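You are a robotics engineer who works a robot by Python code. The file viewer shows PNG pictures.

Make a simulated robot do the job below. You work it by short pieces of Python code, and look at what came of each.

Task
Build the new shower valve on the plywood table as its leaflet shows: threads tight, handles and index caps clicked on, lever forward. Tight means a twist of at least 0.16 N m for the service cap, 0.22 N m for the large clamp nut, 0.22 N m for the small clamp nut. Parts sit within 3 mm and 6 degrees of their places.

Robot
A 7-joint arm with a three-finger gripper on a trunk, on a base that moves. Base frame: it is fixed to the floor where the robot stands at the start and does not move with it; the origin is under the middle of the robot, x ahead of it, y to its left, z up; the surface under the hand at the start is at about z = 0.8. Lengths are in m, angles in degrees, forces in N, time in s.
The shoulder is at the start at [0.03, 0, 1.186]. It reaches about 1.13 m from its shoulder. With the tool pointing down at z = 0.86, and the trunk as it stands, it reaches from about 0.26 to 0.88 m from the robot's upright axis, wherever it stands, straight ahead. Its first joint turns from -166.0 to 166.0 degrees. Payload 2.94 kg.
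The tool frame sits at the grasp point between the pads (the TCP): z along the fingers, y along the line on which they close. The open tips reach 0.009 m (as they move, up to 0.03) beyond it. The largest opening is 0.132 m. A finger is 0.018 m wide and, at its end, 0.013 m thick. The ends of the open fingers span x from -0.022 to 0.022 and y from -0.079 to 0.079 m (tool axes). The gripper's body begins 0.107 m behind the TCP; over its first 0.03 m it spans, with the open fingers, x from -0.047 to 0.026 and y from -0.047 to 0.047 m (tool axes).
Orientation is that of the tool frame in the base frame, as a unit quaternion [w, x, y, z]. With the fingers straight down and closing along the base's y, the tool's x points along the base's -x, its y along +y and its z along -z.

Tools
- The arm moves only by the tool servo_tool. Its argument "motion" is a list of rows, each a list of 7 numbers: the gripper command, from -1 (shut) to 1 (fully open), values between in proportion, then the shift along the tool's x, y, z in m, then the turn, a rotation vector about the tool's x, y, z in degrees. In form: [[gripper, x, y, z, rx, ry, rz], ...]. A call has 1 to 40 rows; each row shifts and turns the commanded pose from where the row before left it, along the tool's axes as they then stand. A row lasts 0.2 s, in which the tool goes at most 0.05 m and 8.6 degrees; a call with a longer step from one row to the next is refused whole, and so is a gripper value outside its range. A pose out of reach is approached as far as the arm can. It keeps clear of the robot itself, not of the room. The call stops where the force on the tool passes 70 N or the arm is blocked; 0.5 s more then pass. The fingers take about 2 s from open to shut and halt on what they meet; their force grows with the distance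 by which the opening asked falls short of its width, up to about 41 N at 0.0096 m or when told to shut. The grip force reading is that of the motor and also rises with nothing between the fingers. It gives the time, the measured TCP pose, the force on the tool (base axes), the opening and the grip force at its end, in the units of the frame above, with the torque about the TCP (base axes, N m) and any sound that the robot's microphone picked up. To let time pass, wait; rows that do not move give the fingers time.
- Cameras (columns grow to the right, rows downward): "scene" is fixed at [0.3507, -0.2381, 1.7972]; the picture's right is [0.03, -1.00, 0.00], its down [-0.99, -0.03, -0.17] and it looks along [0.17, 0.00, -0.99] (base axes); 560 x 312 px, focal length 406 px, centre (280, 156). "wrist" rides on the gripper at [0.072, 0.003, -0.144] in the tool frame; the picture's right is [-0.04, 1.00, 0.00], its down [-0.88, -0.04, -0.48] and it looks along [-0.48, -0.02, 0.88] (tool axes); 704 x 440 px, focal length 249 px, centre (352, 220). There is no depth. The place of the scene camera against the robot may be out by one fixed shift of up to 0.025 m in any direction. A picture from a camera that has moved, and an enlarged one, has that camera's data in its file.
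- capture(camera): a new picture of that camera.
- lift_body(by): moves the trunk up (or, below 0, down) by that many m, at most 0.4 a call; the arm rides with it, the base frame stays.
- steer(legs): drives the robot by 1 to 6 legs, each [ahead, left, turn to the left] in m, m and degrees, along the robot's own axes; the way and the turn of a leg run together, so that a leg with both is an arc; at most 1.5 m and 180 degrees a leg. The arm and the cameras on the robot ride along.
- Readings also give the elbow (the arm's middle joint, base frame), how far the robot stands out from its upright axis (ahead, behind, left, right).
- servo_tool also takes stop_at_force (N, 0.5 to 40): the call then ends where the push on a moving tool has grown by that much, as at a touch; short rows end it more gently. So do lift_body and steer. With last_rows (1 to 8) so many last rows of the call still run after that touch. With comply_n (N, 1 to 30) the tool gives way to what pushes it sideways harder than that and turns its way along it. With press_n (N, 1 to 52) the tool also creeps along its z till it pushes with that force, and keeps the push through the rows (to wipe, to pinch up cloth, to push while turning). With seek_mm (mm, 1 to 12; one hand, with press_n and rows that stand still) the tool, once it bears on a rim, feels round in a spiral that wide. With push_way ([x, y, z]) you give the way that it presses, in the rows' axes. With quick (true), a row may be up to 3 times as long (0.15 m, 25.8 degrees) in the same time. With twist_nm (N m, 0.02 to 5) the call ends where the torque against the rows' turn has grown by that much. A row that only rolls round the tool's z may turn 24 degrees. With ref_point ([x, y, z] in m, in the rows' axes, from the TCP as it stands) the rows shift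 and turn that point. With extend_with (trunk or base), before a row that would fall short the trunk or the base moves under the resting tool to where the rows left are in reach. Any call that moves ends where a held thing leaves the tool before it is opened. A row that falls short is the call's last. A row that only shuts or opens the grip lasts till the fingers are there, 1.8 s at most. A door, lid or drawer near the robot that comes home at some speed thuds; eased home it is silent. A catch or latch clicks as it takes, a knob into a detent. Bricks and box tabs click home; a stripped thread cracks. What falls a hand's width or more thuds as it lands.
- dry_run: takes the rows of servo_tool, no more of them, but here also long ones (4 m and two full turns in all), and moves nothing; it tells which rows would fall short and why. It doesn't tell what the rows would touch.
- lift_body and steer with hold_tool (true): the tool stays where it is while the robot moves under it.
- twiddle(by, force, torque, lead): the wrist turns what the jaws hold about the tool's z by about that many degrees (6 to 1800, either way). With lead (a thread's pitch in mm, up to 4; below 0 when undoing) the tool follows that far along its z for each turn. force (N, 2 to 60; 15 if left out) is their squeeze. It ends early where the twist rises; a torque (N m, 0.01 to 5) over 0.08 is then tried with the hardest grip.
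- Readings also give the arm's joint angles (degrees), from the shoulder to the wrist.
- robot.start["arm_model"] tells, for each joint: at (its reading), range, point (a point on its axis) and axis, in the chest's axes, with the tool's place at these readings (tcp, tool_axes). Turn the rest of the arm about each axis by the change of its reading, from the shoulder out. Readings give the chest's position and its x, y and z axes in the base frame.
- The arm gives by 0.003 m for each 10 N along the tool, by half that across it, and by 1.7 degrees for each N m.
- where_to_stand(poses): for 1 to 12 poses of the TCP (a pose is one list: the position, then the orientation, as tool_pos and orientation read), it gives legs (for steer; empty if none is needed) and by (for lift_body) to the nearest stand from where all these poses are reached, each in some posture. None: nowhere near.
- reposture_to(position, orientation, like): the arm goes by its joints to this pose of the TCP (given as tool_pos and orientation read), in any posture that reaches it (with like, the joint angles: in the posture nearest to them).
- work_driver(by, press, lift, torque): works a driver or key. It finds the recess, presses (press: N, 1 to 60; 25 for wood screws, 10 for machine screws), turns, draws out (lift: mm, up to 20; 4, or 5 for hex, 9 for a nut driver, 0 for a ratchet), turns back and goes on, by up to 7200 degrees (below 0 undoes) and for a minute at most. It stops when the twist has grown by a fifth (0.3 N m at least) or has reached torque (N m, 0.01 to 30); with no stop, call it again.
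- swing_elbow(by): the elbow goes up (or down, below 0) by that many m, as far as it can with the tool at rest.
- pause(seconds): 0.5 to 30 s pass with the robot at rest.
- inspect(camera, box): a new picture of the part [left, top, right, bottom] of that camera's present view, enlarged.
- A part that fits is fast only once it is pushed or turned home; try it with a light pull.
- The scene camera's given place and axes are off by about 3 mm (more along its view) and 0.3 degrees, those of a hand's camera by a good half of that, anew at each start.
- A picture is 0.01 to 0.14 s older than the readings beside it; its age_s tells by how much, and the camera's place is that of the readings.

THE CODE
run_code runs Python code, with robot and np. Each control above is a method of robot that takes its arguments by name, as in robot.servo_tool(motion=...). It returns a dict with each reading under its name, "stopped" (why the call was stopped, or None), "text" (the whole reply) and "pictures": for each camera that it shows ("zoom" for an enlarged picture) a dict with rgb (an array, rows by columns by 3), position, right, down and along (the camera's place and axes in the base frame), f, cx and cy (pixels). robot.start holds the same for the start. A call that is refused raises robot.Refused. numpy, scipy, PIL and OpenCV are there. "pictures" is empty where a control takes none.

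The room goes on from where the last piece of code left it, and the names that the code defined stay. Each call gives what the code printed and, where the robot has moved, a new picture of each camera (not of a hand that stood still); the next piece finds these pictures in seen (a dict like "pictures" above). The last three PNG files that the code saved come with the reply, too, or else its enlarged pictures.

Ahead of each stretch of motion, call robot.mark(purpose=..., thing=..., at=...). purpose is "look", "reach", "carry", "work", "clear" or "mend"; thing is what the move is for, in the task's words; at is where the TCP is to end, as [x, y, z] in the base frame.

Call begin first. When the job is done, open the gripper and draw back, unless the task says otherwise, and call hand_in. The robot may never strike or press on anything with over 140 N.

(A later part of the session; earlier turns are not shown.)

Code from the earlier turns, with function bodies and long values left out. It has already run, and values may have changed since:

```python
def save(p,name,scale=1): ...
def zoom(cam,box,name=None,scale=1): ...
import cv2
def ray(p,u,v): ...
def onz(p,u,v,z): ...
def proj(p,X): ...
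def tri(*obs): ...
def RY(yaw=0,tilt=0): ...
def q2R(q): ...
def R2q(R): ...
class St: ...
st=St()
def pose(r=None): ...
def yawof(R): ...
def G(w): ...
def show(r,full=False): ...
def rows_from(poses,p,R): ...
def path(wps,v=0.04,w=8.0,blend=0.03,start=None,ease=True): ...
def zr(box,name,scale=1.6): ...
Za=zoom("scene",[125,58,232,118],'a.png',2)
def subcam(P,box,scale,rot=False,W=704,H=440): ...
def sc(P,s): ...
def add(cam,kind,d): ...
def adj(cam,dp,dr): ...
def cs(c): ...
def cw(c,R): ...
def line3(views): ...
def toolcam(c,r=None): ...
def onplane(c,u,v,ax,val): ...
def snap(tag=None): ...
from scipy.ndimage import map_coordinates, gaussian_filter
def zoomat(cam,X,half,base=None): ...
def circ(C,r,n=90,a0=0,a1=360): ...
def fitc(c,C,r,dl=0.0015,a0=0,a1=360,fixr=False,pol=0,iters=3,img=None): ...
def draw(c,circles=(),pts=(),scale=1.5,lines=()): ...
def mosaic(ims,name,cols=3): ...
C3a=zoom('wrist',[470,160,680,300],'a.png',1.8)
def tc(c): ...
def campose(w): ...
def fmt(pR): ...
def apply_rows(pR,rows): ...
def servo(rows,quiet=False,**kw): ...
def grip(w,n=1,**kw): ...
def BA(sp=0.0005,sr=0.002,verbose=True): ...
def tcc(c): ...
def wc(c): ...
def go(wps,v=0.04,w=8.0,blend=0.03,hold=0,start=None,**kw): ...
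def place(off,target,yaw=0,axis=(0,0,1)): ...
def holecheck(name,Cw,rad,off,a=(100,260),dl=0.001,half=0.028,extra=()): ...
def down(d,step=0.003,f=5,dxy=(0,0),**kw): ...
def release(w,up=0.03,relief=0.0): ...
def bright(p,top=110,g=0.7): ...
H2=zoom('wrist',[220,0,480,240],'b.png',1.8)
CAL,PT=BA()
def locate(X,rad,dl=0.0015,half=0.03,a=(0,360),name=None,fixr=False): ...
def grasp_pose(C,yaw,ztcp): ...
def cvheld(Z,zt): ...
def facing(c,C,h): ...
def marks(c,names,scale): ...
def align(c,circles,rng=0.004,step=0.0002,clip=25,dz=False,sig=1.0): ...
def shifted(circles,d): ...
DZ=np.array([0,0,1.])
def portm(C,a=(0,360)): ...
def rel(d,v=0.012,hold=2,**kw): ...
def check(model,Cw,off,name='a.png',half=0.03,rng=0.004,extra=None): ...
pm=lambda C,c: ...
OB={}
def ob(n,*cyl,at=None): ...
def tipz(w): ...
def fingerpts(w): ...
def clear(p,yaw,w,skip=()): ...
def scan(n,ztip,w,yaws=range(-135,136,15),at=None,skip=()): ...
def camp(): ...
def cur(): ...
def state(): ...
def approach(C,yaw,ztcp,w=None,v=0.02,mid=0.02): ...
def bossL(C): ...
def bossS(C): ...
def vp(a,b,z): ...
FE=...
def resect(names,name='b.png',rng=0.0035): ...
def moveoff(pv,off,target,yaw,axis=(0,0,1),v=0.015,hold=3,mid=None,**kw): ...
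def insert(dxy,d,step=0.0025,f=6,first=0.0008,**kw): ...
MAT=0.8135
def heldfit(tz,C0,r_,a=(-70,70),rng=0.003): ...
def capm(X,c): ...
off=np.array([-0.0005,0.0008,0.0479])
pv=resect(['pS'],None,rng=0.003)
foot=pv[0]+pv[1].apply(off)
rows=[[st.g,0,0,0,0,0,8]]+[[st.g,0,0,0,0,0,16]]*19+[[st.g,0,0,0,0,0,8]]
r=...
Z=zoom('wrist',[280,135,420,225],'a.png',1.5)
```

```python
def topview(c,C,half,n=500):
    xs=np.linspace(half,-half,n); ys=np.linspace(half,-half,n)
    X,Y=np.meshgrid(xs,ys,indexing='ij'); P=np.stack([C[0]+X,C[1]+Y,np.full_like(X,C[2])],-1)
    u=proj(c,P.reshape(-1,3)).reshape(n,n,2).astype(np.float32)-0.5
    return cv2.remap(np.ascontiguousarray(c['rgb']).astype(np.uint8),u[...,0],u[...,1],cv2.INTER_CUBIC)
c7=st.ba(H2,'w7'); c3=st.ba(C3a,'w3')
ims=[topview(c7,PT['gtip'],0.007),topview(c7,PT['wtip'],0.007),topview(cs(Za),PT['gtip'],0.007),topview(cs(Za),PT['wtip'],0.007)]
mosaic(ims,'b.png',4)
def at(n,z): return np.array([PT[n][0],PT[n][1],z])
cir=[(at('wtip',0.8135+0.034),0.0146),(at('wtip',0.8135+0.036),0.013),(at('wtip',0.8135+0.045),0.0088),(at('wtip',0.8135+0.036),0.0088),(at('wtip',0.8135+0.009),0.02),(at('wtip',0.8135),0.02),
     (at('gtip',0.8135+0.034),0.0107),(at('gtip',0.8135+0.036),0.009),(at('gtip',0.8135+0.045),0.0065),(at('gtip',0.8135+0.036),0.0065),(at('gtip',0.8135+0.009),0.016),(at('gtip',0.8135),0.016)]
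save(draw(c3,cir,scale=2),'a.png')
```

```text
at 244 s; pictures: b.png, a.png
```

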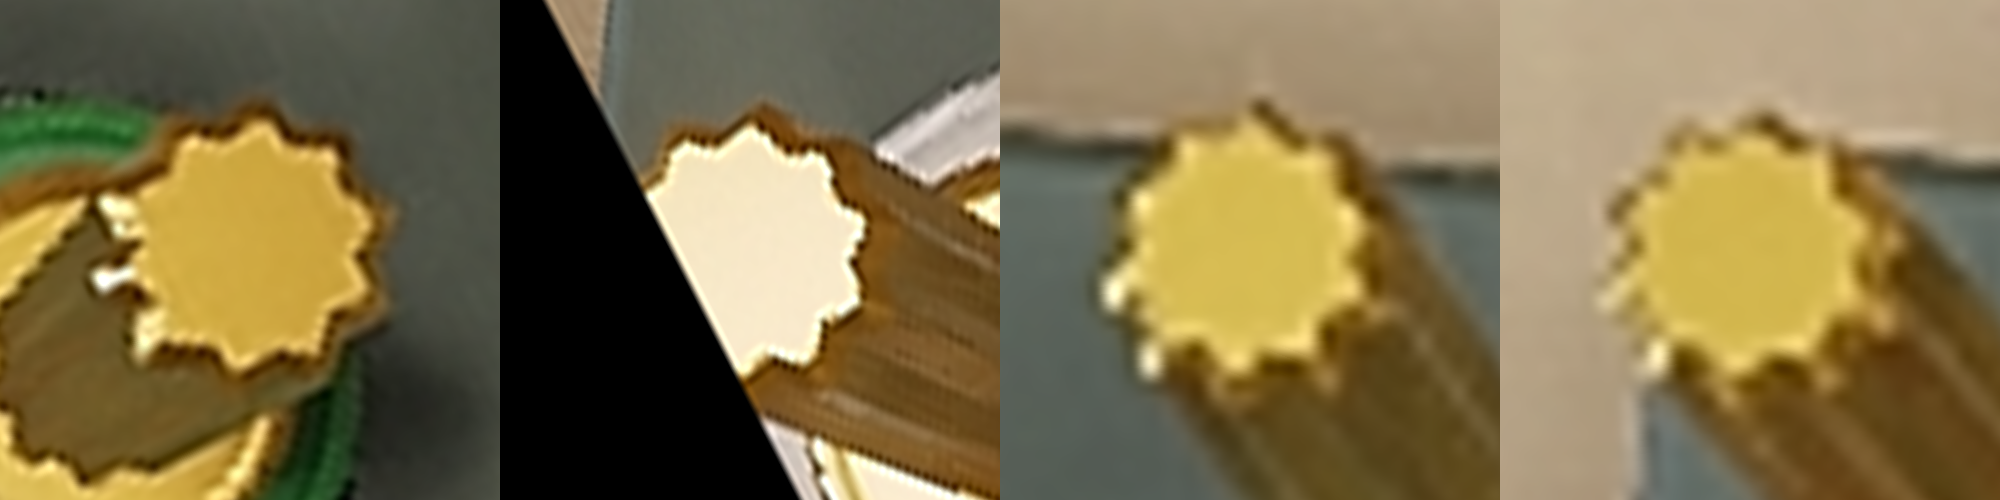

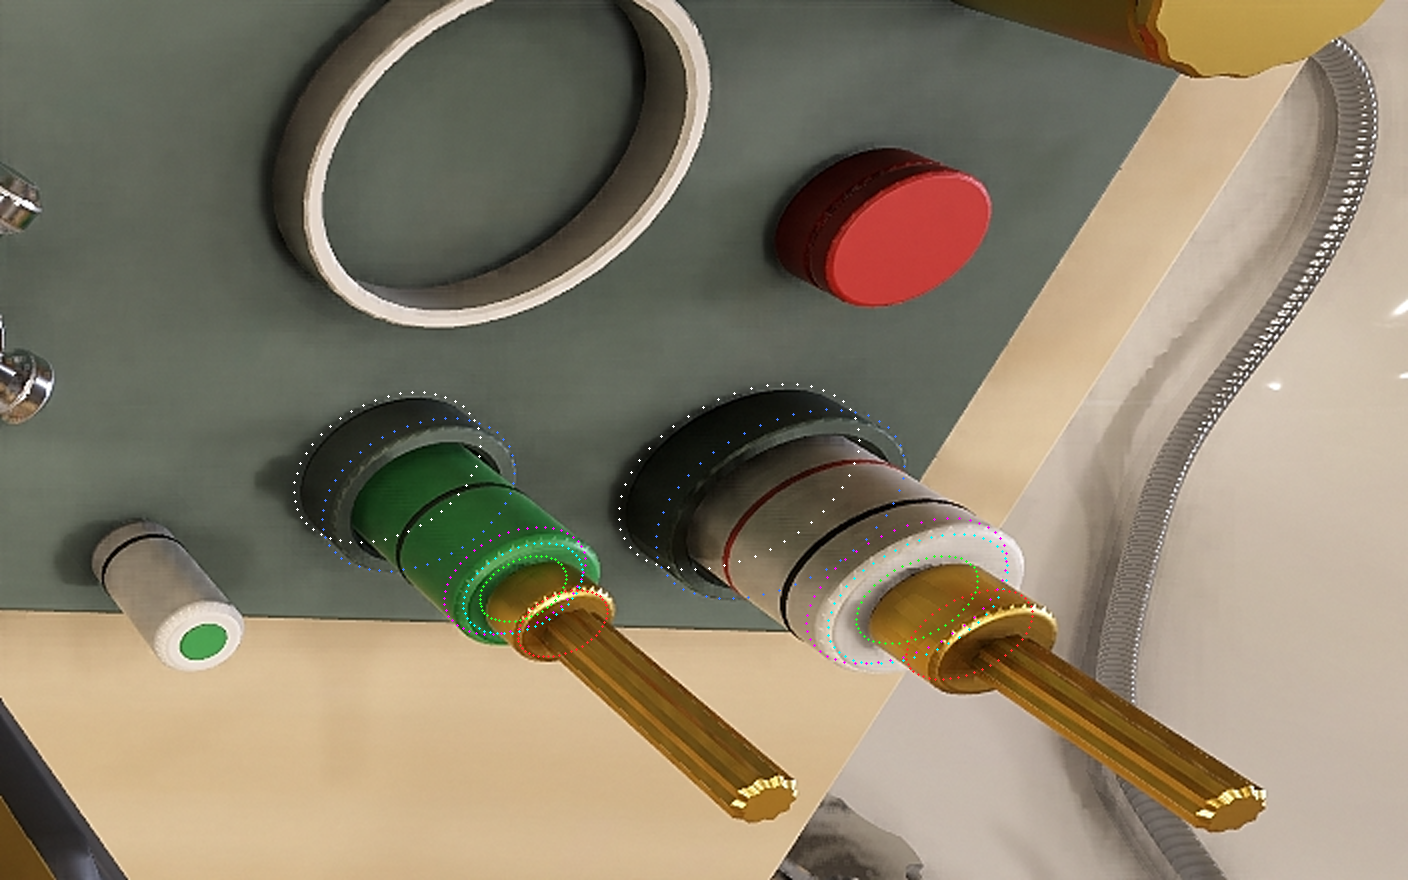

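```python
OB['wtip']=[(PT['wtip'][:2],r_,z_) for r_,z_ in((0.02,0.824),(0.015,0.852),(0.009,0.861),(0.0045,0.897))]
scan('wtip',0.8415,0.042,range(-45,46,15))
pc,Rc=cur()
X=at('wtip',0.8515); p,R=grasp_pose(X,-4,0.8715)
robot.mark(purpose="reach",thing="white cartridge",at=list(map(float,p)))
go([(pc+[0,0,0.06],Rc,None),(p+[-0.01,-0.04,0.10],R,G(0.042)),(p+[0,0,0.08],R,None),(p+[0,0,0.035],R,None)],hold=3)
state()
z=zoomat('wrist',at('wtip',0.86),0.04); zw=wc(z)
def cartm(n,c,rb,rc,X=None):
    X=PT[n] if X is None else X; a=lambda z:np.array([X[0],X[1],z])
    return [(a(0.850),rb,*facing(c,X,110)),(a(0.8515),rc,*facing(c,X,70)),(a(0.8965),0.0037)]
m=cartm('wtip',zw,0.0146,0.0088); d,s=align(zw,m,0.003); C=X+d; print(C,s)
save(draw(zw,shifted(m,d),scale=1.6),'a.png')
Sv=zoom('scene',[340,110,410,190]); c=cs(Sv)
save(draw(c,[(PT['pL'],0.0183),(PT['pS'],0.0144),(PT['pN']+[0,0,0.0213],0.0164),(PT['pF']+[0,0,0.0213],0.0164)],scale=2),'b.png')
```

```text
wtip [(-45, 0.0219, 'red'), (-30, 0.0174, 'gtip'), (-15, 0.0167, 'gtip'), (0, 0.0173, 'gtip'), (15, 0.0165, 'gtip'), (30, 0.02, 'red'), (45, 0.0162, 'red')]
t=250.0 p=[0.7064 0.0701 0.9074] yaw=-4.0 z=[ 0.0038 -0.0061 -1.    ] F=[0.0, -0.7, 0.2] T=[0.01, -0.01, -0.02] gap=0.0422 gf=0.0 j=[-6.1, 34.7, 28.6, 70.7, -0.5, 45.4, 10.4] stop=None {'mean force': [0.0, -0.05, -0.04], "joints allow a turn about the tool's z of": [160.0, -180.0]}
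cmd [0.707  0.0713 0.9065] yaw=-4.00 z=[0. 0.] | cam [0.7073 0.0708 0.9063] yaw=-4.01 z=[ 0.0029 -0.0072] | fused [0.7069 0.0705 0.9068] yaw=-4.01 z=[ 0.0034 -0.0067]
[0.7062 0.0729 0.8515] 0.5394006460966888
at 250 s; pictures: scene, wrist, a.png, b.png
```

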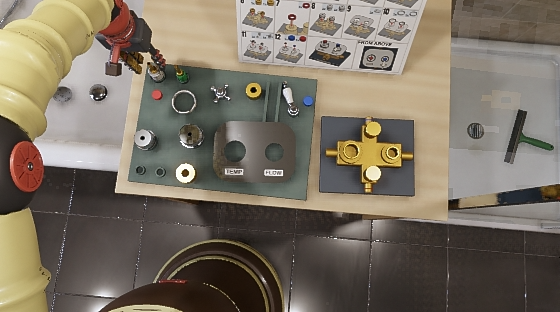

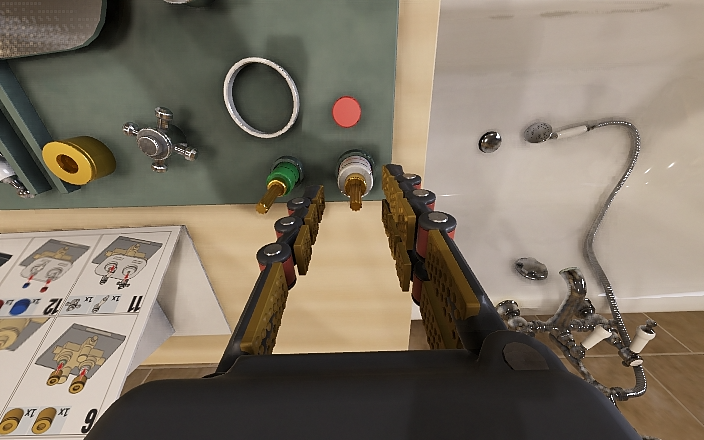

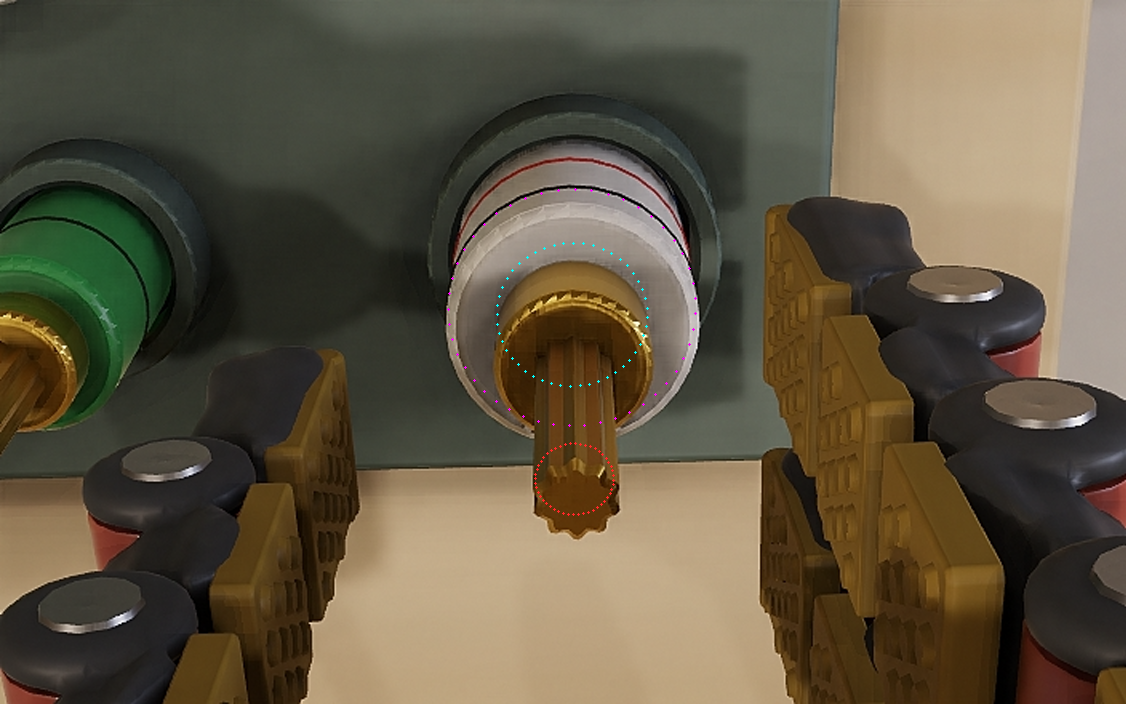

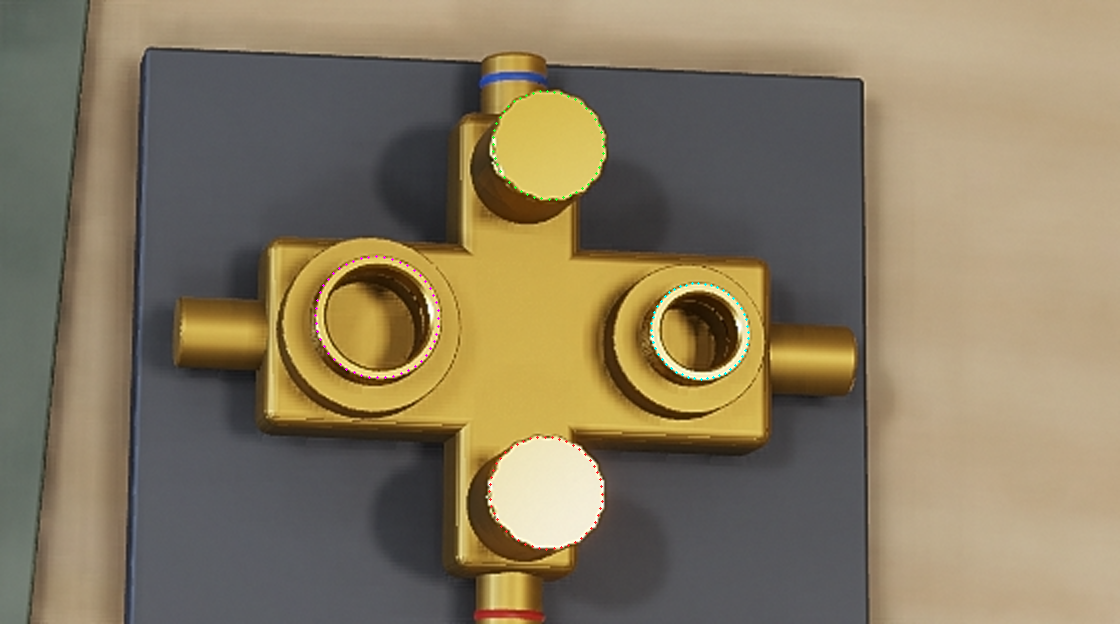

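```python
Ct=onz(sc(zw,1.6),577,501,0.8965); print(Ct)
A=lambda z:np.array([Ct[0],Ct[1],z])
def fitz(c,C,r_,zs,a):
    im=gaussian_filter(np.asarray(c['rgb'],float).sum(-1),0.7); out=[]
    for z_ in zs:
        u=proj(c,circ([C[0],C[1],z_],r_,60,*a)); out.append(map_coordinates(im,[u[:,1]-.5,u[:,0]-.5],order=1).mean())
    return np.array(out)
zs=np.arange(0.815,0.856,0.0005); pr=fitz(zw,Ct,0.0148,zs,facing(zw,Ct,50)); print(np.c_[zs-MAT,pr.round()].T)
m=[(A(0.850),0.0148),(A(0.8515),0.0086,*facing(zw,Ct,70)),(A(0.8965),0.0037),(A(0.8605),0.0086)]
save(draw(zw,m,scale=2),'a.png')
```

```text
[0.7085 0.0729 0.8965]
[[  0.0015   0.002    0.0025   0.003    0.0035   0.004    0.0045   0.005    0.0055   0.006    0.0065   0.007    0.0075   0.008    0.0085   0.009    0.0095
    0.01     0.0105   0.011    0.0115   0.012    0.0125   0.013    0.0135   0.014    0.0145   0.015    0.0155   0.016    0.0165   0.017    0.0175   0.018
    0.0185   0.019    0.0195   0.02     0.0205   0.021    0.0215   0.022    0.0225   0.023    0.0235   0.024    0.0245   0.025    0.0255   0.026    0.0265
    0.027    0.0275   0.028    0.0285   0.029    0.0295   0.03     0.0305   0.031    0.0315   0.032    0.0325   0.033    0.0335   0.034    0.0345   0.035
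    0.0355   0.036    0.0365   0.037    0.0375   0.038    0.0385   0.039    0.0395   0.04     0.0405   0.041    0.0415   0.042    0.0425]
 [157.     150.     140.     128.     112.      95.      85.      87.     100.     119.     137.     151.     163.     176.     196.     220.     242.
  261.     280.     297.     313.     327.     338.     347.     352.     350.     333.     299.     256.     246.     278.     336.     377.     394.
  396.     395.     394.     394.     394.     395.     397.     398.     400.     401.     402.     404.     405.     406.     404.     395.     367.
  307.     217.     167.     209.     310.     389.     417.     420.     418.     417.     418.     420.     422.     427.     439.     460.     476.
  481.     486.     493.     502.     509.     514.     520.     526.     531.     530.     516.     498.     486.     481.     476.    ]]
Traceback (most recent call last):
  File "code65", line 11, in <module>
    save(draw(zw,m,scale=2),'a.png')
         ~~~~^^^^^^^^^^^^^^
  File "code15", line 33, in draw
    for k,(C,r) in enumerate(circles):
          ^^^^^
ValueError: too many values to unpack (expected 2)
at 250 s; pictures: none, as the robot has not moved
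```

```python
_draw=draw
def draw(c,circles=(),pts=(),scale=1.5,lines=()): return _draw(c,[k[:2] for k in circles],pts,scale,lines)
save(draw(zw,m,scale=1.5),'c.png')
approach(Ct,-4,0.8715,0.040); state()
grip(0.0235); pg=cur(); state()
zb=pg[0][2]-MAT; print('foot z in tool',zb)
YW=yawof(pg[1])+3.5
p,R=place([0,0.0008,zb],PT['pL']+[0,0,0.022],YW)
robot.mark(purpose="carry",thing="white cartridge",at=list(map(float,p-[0,0,0.046])))
go([(pg[0]+[0,0,0.025],None,None),(pg[0]+[0,0,0.115],None,None),(p+[0.02,0.05,0.03],R,None),(p+[0,0,0.012],R,None),(p,R,None)],hold=3,start=pg,blend=0.03)
state(); OB['wtip']=OB['wtip'][:1]
Z=zoom('wrist',[280,135,420,225]); tz=tcc(Z)
f1=heldfit(tz,[0,0.001,zb-0.016],0.0148,(-50,50),0.002); f2=heldfit(tz,[0,0.001,zb-0.028],0.0148,(-50,50),0.002); f0=heldfit(tz,[0,0.001,zb-0.001],0.0146,(-50,50),0.002)
save(draw(tz,[(f1,0.0148),(f2,0.0148),(f0,0.0146)],scale=1.6),'a.png')
```

```text
t=251.1 p=[0.7083 0.0724 0.8703] yaw=-4.0 z=[-0.0019  0.0021 -1.    ] F=[0.3, -0.8, -0.3] T=[0.01, 0.02, 0.02] gap=0.0393 gf=0.0 j=[-5.9, 38.0, 29.3, 69.1, 0.4, 43.3, 9.6] stop=None {"joints allow a turn about the tool's z of": [160.0, -180.0]}
cmd [0.708  0.0718 0.8715] yaw=-4.00 z=[-0.  0.] | cam [0.7069 0.0718 0.8704] yaw=-4.07 z=[-0.0019  0.0048] | fused [0.7076 0.0721 0.8704] yaw=-4.04 z=[-0.0019  0.0034]
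t=252.3 p=[0.7061 0.0717 0.8703] yaw=-4.0 z=[-0.0019  0.0021 -1.    ] F=[-0.2, 0.7, 0.1] T=[0.01, 0.0, 0.0] gap=0.0294 gf=19.4 j=[-5.9, 37.9, 29.3, 69.3, 0.4, 43.3, 9.7] stop=None {'mean force': [-0.08, 0.0, -0.09], "joints allow a turn about the tool's z of": [160.0, -180.0]}
cmd [0.708  0.0718 0.8715] yaw=-4.00 z=[-0.  0.] | cam [0.7064 0.071  0.8693] yaw=-3.97 z=[-0.005   0.0029] | fused [0.7062 0.0714 0.8698] yaw=-3.99 z=[-0.0035  0.0025]
foot z in tool 0.05631029668335208
t=257.3 p=[ 0.5141 -0.4079  0.9499] yaw=-0.5 z=[ 0.002  0.002 -1.   ] F=[0.0, -0.2, -0.6] T=[-0.01, 0.02, 0.01] gap=0.0294 gf=19.0 j=[40.3, 25.4, 30.3, 78.8, 0.3, 45.1, -40.0] stop=None {'mean force': [0.03, -0.05, -0.81], "joints allow a turn about the tool's z of": [210.0, -130.0]}
cmd [ 0.5132 -0.4088  0.9523] yaw=-0.49 z=[0. 0.] | cam [ 0.5146 -0.4087  0.9496] yaw=-0.47 z=[-0.0014  0.0014] | fused [ 0.5143 -0.4083  0.9497] yaw=-0.47 z=[0.0003 0.0017]
held [-0.001   0.0007  0.0403] 0.93
held [-0.001   0.0008  0.0283] 0.96
held [-0.0016  0.0007  0.0553] 0.89
at 257 s; pictures: scene, wrist, c.png, a.png
```

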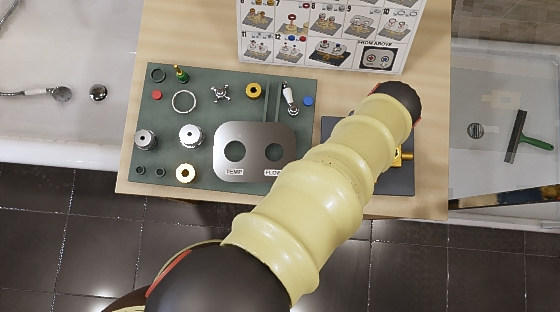

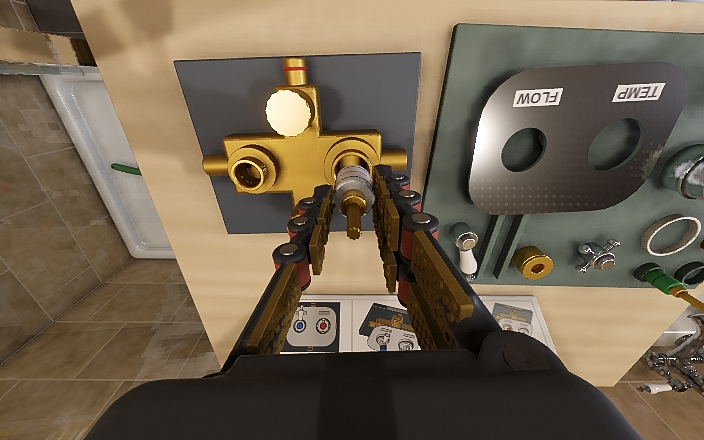

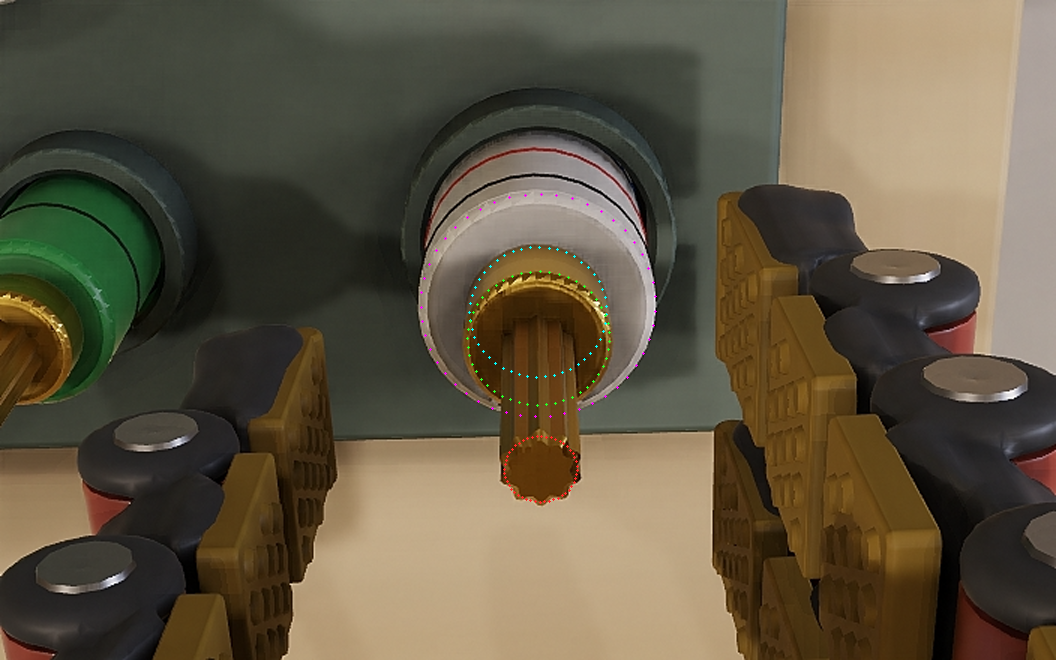

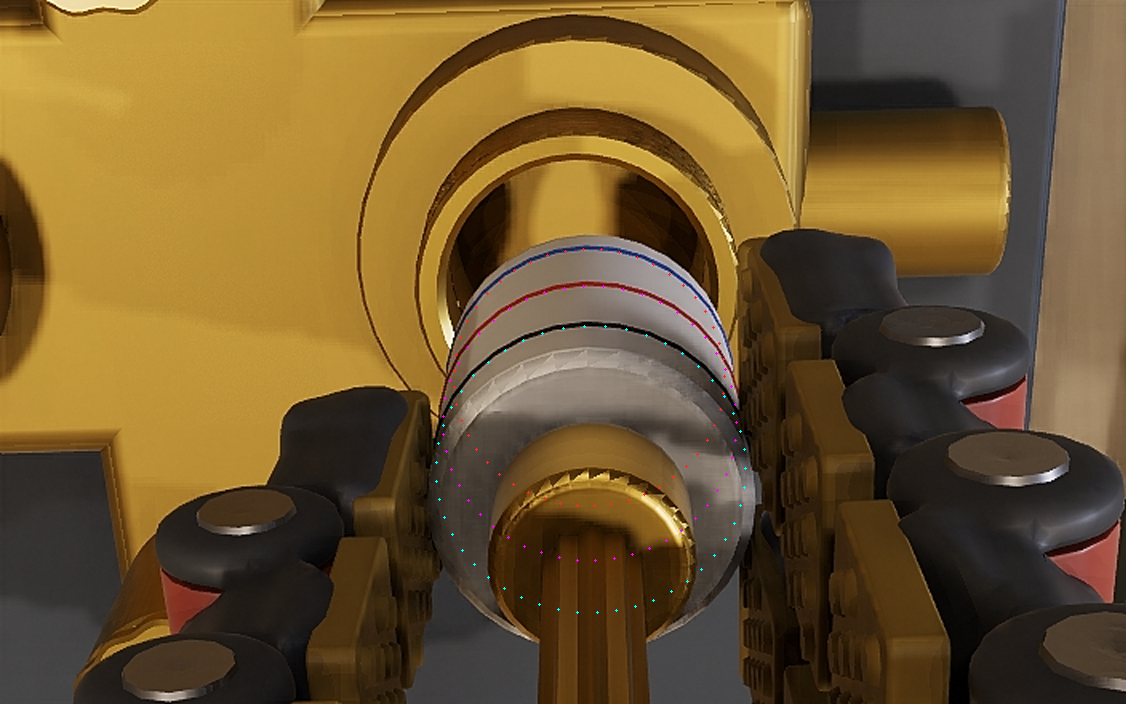

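```python
off=np.array([-0.0010,0.0007,0.0565])
FE['pLa']=lambda c:[(k[0],k[1],*facing(c,PT['pL'],st.arc)) for k in bossL(PT['pL'])]
FE['pSa']=lambda c:[(k[0],k[1],*facing(c,PT['pS'],st.arc)) for k in bossS(PT['pS'])]
st.arc=100
pv=resect(['pS','pLa'],'c.png',rng=0.002); foot=pv[0]+pv[1].apply(off); print('delta',PT['pL']-foot)
moveoff(pv,off,PT['pL']+[0,0,0.003],YW,v=0.007,mid=0.008)
st.arc=60
pv=resect(['pS','pLa'],'b.png',rng=0.002); foot=pv[0]+pv[1].apply(off); print('delta',PT['pL']-foot)
Z=zoom('wrist',[280,135,420,225]); save(draw(st.fix(Z),[*bossL(PT['pL']),(foot,0.0146)],scale=1.6),'a.png')
```

```text
pS [-0.0004 -0.0006] 0.84
   pLa [-0.0005 -0.001 ] 0.83
  corr [ 0.0002  0.0009  0.0007  0.0004 -0.0002 -0.0002] res 0.2 tool [ 0.5148 -0.4078  0.9503] yaw=-0.48 z=[-0.0012  0.0018]
delta [-0.0025 -0.001  -0.0198]
t=258.8 p=[ 0.5126 -0.409   0.934 ] yaw=-0.3 z=[ 0.002  0.002 -1.   ] F=[-0.1, -0.8, -1.1] T=[0.02, 0.01, -0.02] gap=0.0294 gf=19.1 j=[40.5, 26.4, 31.0, 78.6, 0.4, 43.6, -40.3] stop=None {'mean force': [-0.12, -0.1, -0.58], "joints allow a turn about the tool's z of": [210.0, -130.0]}
   pS [-0.0015 -0.0001] 0.81
   pLa [-0.0015 -0.0002] 0.83
  corr [ 0.0013  0.0002  0.0003  0.0001 -0.0006  0.    ] res 0.1 tool [ 0.5127 -0.409   0.9337] yaw=-0.50 z=[-0.0013  0.003 ]
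delta [-0.0004  0.0001 -0.0032]
at 259 s; pictures: scene, wrist, c.png, b.png, a.png
```

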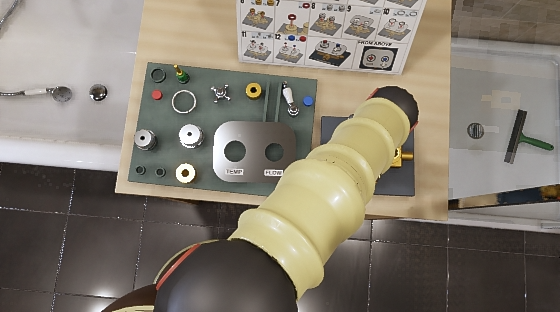

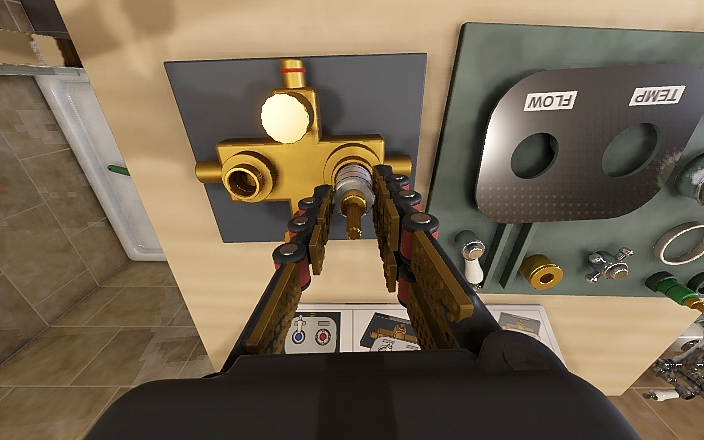

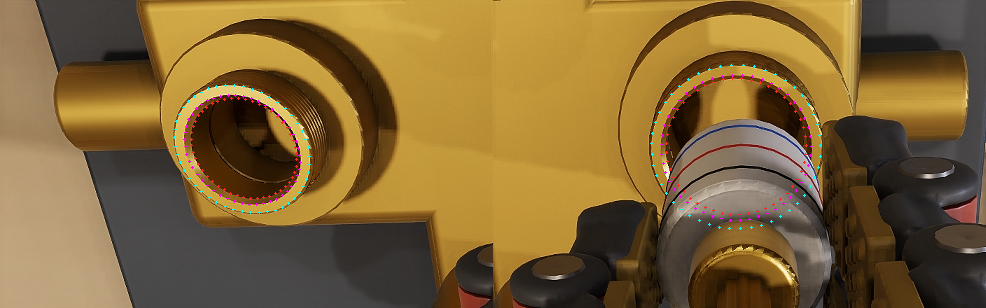

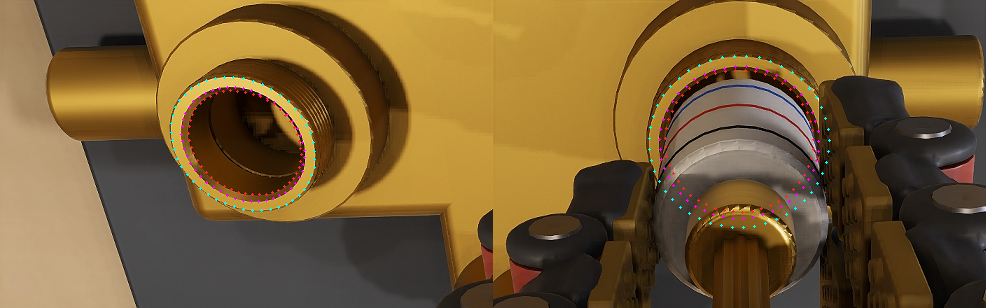

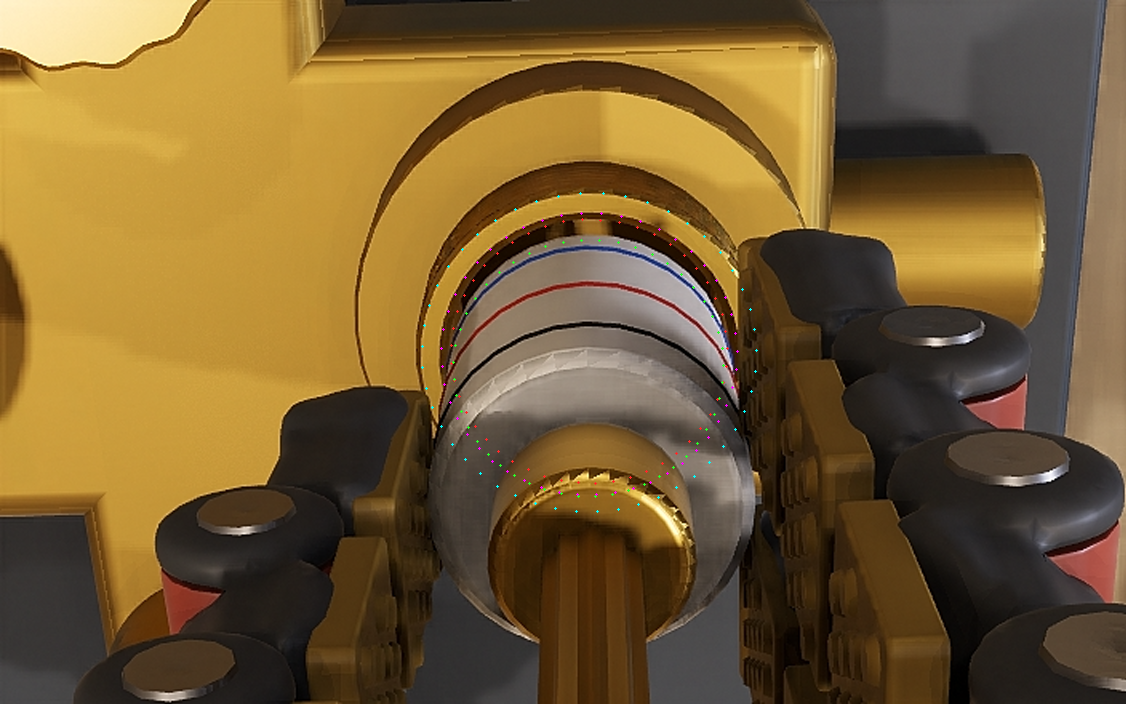

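```python
insert((-0.0003,0.0001),0.031,step=0.003,f=8,first=0.001)
pv=resect(['pS'],None,rng=0.003); foot=pv[0]+pv[1].apply(off); print('foot',foot,'delta',PT['pL']-foot)
Z=zoom('wrist',[280,135,420,225],'a.png',1.6)
```

```text
t=261.4 p=[ 0.5135 -0.4083  0.9034] yaw=-0.3 z=[ 0.002  0.002 -1.   ] F=[-0.8, 0.9, 1.9] T=[-0.04, 0.07, 0.0] gap=0.0294 gf=19.0 j=[40.4, 28.7, 32.1, 77.9, 0.3, 41.1, -40.2] stop=None {"joints allow a turn about the tool's z of": [210.0, -130.0]}
   pS [-0.0009 -0.0012] 0.67
  corr [ 0.0009  0.001  -0.0002  0.0004 -0.0003  0.0004] res 0.1 tool [ 0.5125 -0.4085  0.9039] yaw=-0.45 z=[-0.0001  0.0011]
foot [ 0.5135 -0.4077  0.8474] delta [-0.0002 -0.0003  0.0266]
at 261 s; pictures: scene, wrist, a.png
```

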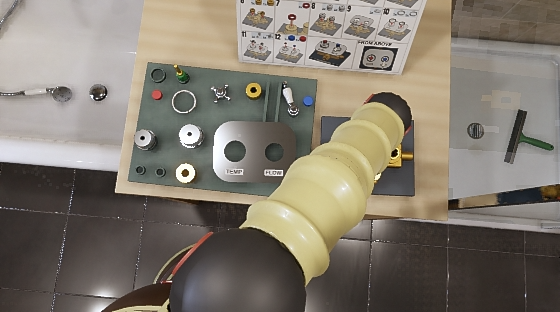

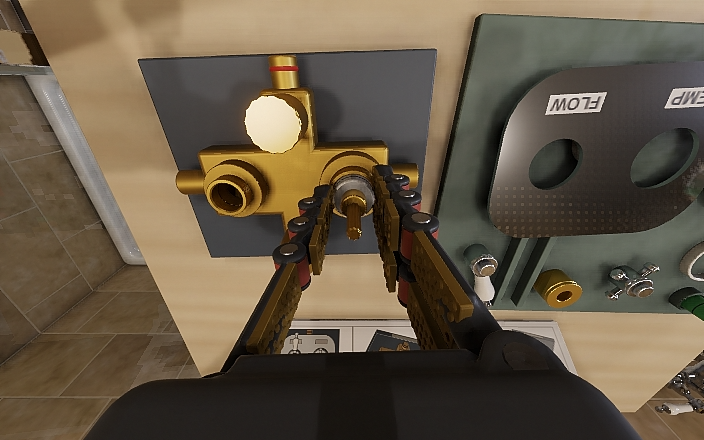

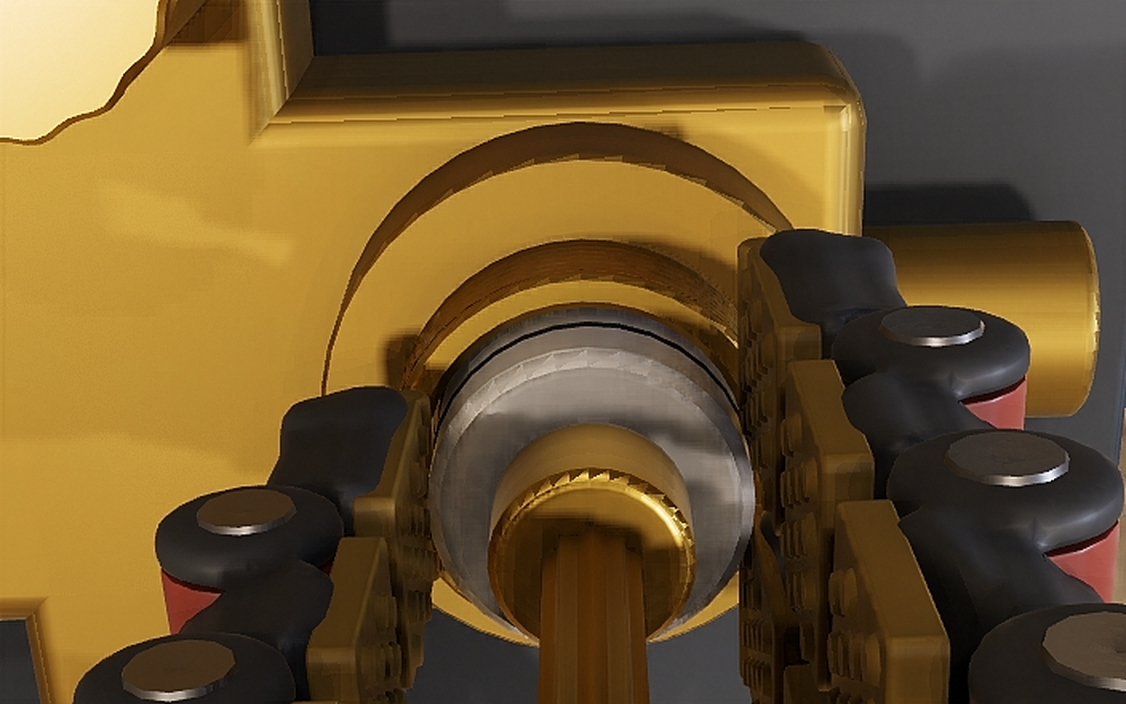

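```python
robot.mark(purpose="clear",thing="white cartridge",at=[0.513,-0.408,0.98])
release(0.038)
Z=zoom('wrist',[280,135,420,225],'c.png',1.5)
pc,Rc=cur()
X=at('gtip',0.8515); p,R=grasp_pose(X,-4,0.8725)
robot.mark(purpose="reach",thing="green cartridge",at=list(map(float,p)))
go([(pc+[0,0,0.10],Rc,None),(p+[-0.015,-0.04,0.105],R,G(0.034)),(p+[0,0,0.08],R,None),(p+[0,0,0.035],R,None)],hold=3)
state()
z=zoomat('wrist',at('gtip',0.86),0.04); zw=wc(z)
d,s=align(zw,[(PT['gtip'],0.0040,*facing(zw,X,0)[:1],facing(zw,X,0)[0]+360)],0.003); Ct=PT['gtip']+d; print(Ct,s)
A=lambda z:np.array([Ct[0],Ct[1],z])
m=[(A(0.850),0.0107),(A(0.8515),0.0063),(A(0.8965),0.004),(A(0.8595),0.0063)]
save(draw(zw,m,scale=1.6),'a.png')
zs=np.arange(0.815,0.852,0.001); pr=fitz(zw,Ct,0.0108,zs,facing(zw,Ct,50)); print(np.c_[zs-MAT,pr.round()].T)
zoom('scene',[340,110,410,190],'b.png',2);
```

```text
t=262.2 p=[ 0.5127 -0.4087  0.9026] yaw=-0.3 z=[ 0.     0.004 -1.   ] F=[0.2, -0.8, 0.8] T=[-0.04, 0.0, 0.02] gap=0.0385 gf=0.1 j=[40.4, 28.8, 32.0, 77.8, 0.3, 41.1, -40.2] stop=None {'mean force': [-0.13, -0.08, 1.18], "joints allow a turn about the tool's z of": [210.0, -130.0]}
t=267.0 p=[0.7    0.0068 0.9069] yaw=-3.8 z=[ 0.0058 -0.0062 -1.    ] F=[-0.3, -0.3, -0.9] T=[0.02, 0.0, 0.0] gap=0.0342 gf=0.0 j=[-0.7, 33.2, 29.4, 72.2, -0.5, 44.5, 4.8] stop=None {'mean force': [0.13, -0.17, -0.1], "joints allow a turn about the tool's z of": [160.0, -170.0]}
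cmd [0.7017 0.0068 0.9075] yaw=-4.00 z=[ 0. -0.] | cam [0.6996 0.0066 0.9071] yaw=-3.92 z=[ 0.0039 -0.0058] | fused [0.6998 0.0067 0.907 ] yaw=-3.85 z=[ 0.0049 -0.006 ]
[0.7007 0.0083 0.8968] 0.6007147257676544
[[  0.0015   0.0025   0.0035   0.0045   0.0055   0.0065   0.0075   0.0085   0.0095   0.0105   0.0115   0.0125   0.0135   0.0145   0.0155   0.0165   0.0175
    0.0185   0.0195   0.0205   0.0215   0.0225   0.0235   0.0245   0.0255   0.0265   0.0275   0.0285   0.0295   0.0305   0.0315   0.0325   0.0335   0.0345
    0.0355   0.0365   0.0375   0.0385]
 [182.     170.     150.     109.      66.      55.      44.      45.      57.      75.      91.     106.     120.     131.     139.     146.     150.
  155.     158.     133.      71.     125.     169.     169.     172.     176.     180.     183.     186.     188.     189.     190.     191.     191.
  190.     189.     187.     205.    ]]
at 267 s; pictures: scene, wrist, c.png, a.png, b.png
```

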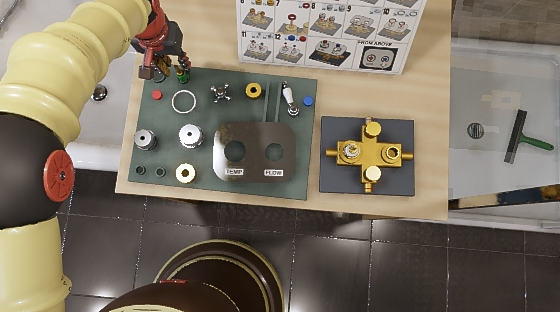

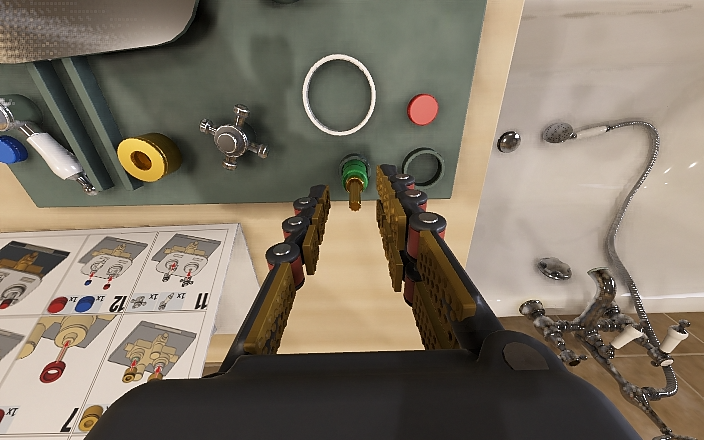

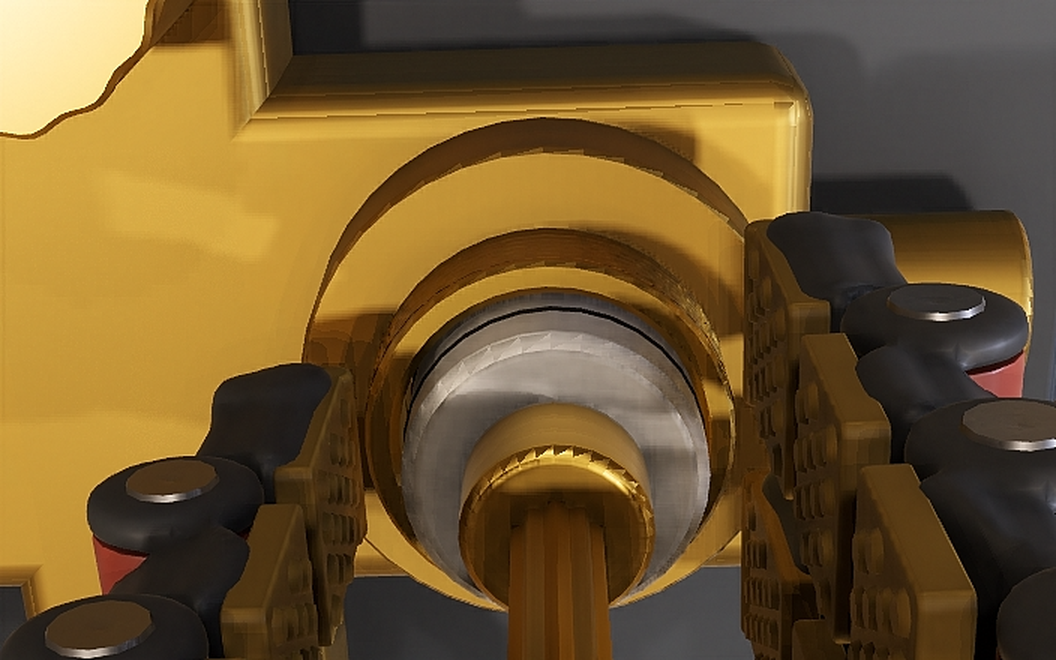

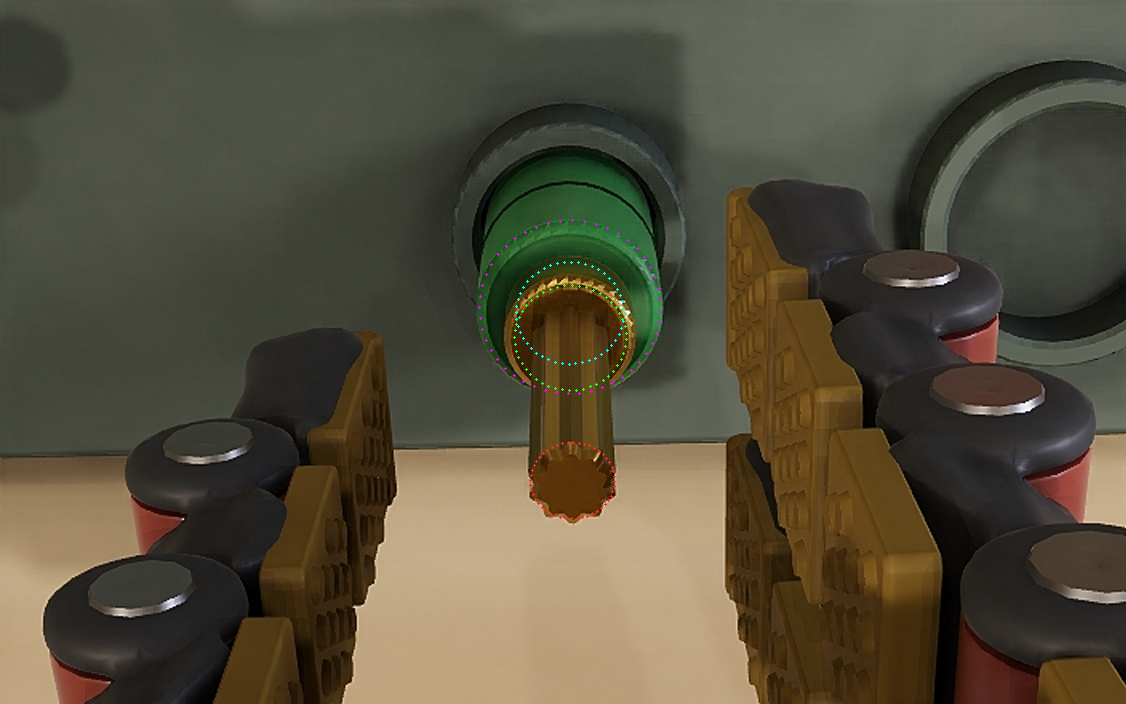

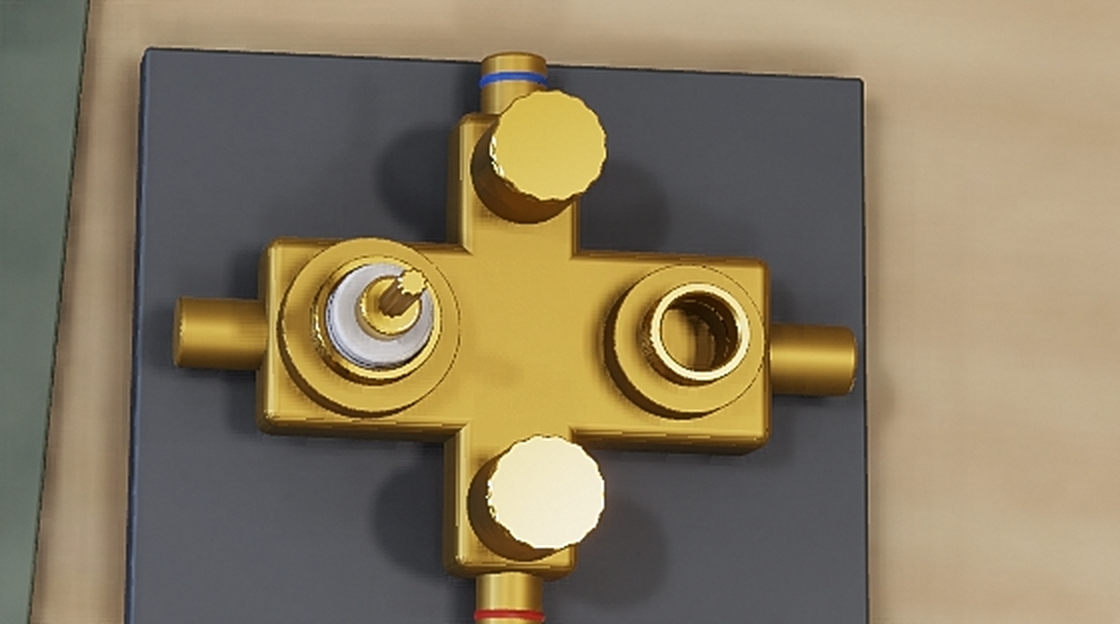

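```python
approach(Ct,-4,0.8728,0.032); state()
grip(0.0155); pg=cur(); state()
zb=pg[0][2]-MAT; print('foot z in tool',zb)
YW=yawof(pg[1])+3.5
p,R=place([0,0.0008,zb],PT['pS']+[0,0,0.022],YW)
robot.mark(purpose="carry",thing="green cartridge",at=list(map(float,p-[0,0,0.048])))
go([(pg[0]+[0,0,0.025],None,None),(pg[0]+[0,0,0.13],None,None),(p+[0.012,0.012,0.065],R,None),(p+[0,0,0.015],R,None),(p,R,None)],hold=3,start=pg,blend=0.03)
state(); OB['gtip']=OB['gtip'][:1]
Z=zoom('wrist',[280,135,420,225]); tz=tcc(Z)
f1=heldfit(tz,[0,0.001,zb-0.0215],0.0108,(-50,50),0.002); f0=heldfit(tz,[f1[0],f1[1],zb-0.001],0.0107,(-50,50),0.0008)
save(draw(tz,[(f1,0.0108),(f0,0.0107)],scale=1.6),'a.png')
```

```text
t=268.5 p=[0.7028 0.0087 0.8722] yaw=-4.2 z=[-0.0021 -0.0019 -1.    ] F=[-0.7, 0.4, 0.2] T=[0.03, 0.0, 0.02] gap=0.0324 gf=0.1 j=[-0.6, 36.4, 30.1, 70.6, 0.0, 42.7, 4.9] stop=None {"joints allow a turn about the tool's z of": [160.0, -170.0]}
cmd [0.7008 0.0075 0.8728] yaw=-4.00 z=[ 0. -0.] | cam [0.7033 0.0078 0.8731] yaw=-4.39 z=[-0.0027 -0.0003] | fused [0.703  0.0083 0.8727] yaw=-4.32 z=[-0.0024 -0.0011]
t=269.9 p=[0.7008 0.0088 0.8727] yaw=-4.2 z=[-0.0021 -0.0019 -1.    ] F=[0.0, 0.2, 0.0] T=[-0.02, 0.0, -0.01] gap=0.0212 gf=20.3 j=[-0.6, 36.3, 30.1, 70.7, -0.1, 42.7, 5.0] stop=None {'mean force': [0.02, 0.1, -0.17], "joints allow a turn about the tool's z of": [160.0, -170.0]}
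cmd [0.7008 0.0075 0.8728] yaw=-4.00 z=[ 0. -0.] | cam [0.7019 0.0093 0.8736] yaw=-4.18 z=[-0.0047 -0.0025] | fused [0.7014 0.009  0.8731] yaw=-4.21 z=[-0.0034 -0.0022]
foot z in tool 0.05964120866757405
t=275.3 p=[ 0.5116 -0.5064  0.9531] yaw=-0.5 z=[ 0.002  0.004 -1.   ] F=[-0.2, 0.8, 0.0] T=[0.03, -0.01, 0.0] gap=0.0212 gf=19.6 j=[46.6, 34.7, 25.6, 67.7, 0.5, 51.9, -46.4] stop=None {'mean force': [0.12, 0.02, -0.59], "joints allow a turn about the tool's z of": [210.0, -120.0]}
cmd [ 0.5112 -0.5048  0.9556] yaw=-0.71 z=[ 0. -0.] | cam [ 0.5121 -0.5067  0.9537] yaw=-0.51 z=[-0.0007  0.0048] | fused [ 0.5118 -0.5065  0.9534] yaw=-0.48 z=[0.0007 0.0044]
held [-0.0004  0.0009  0.0381] 0.75
held [-0.0006  0.0011  0.0586] 0.74
at 275 s; pictures: scene, wrist, a.png
```

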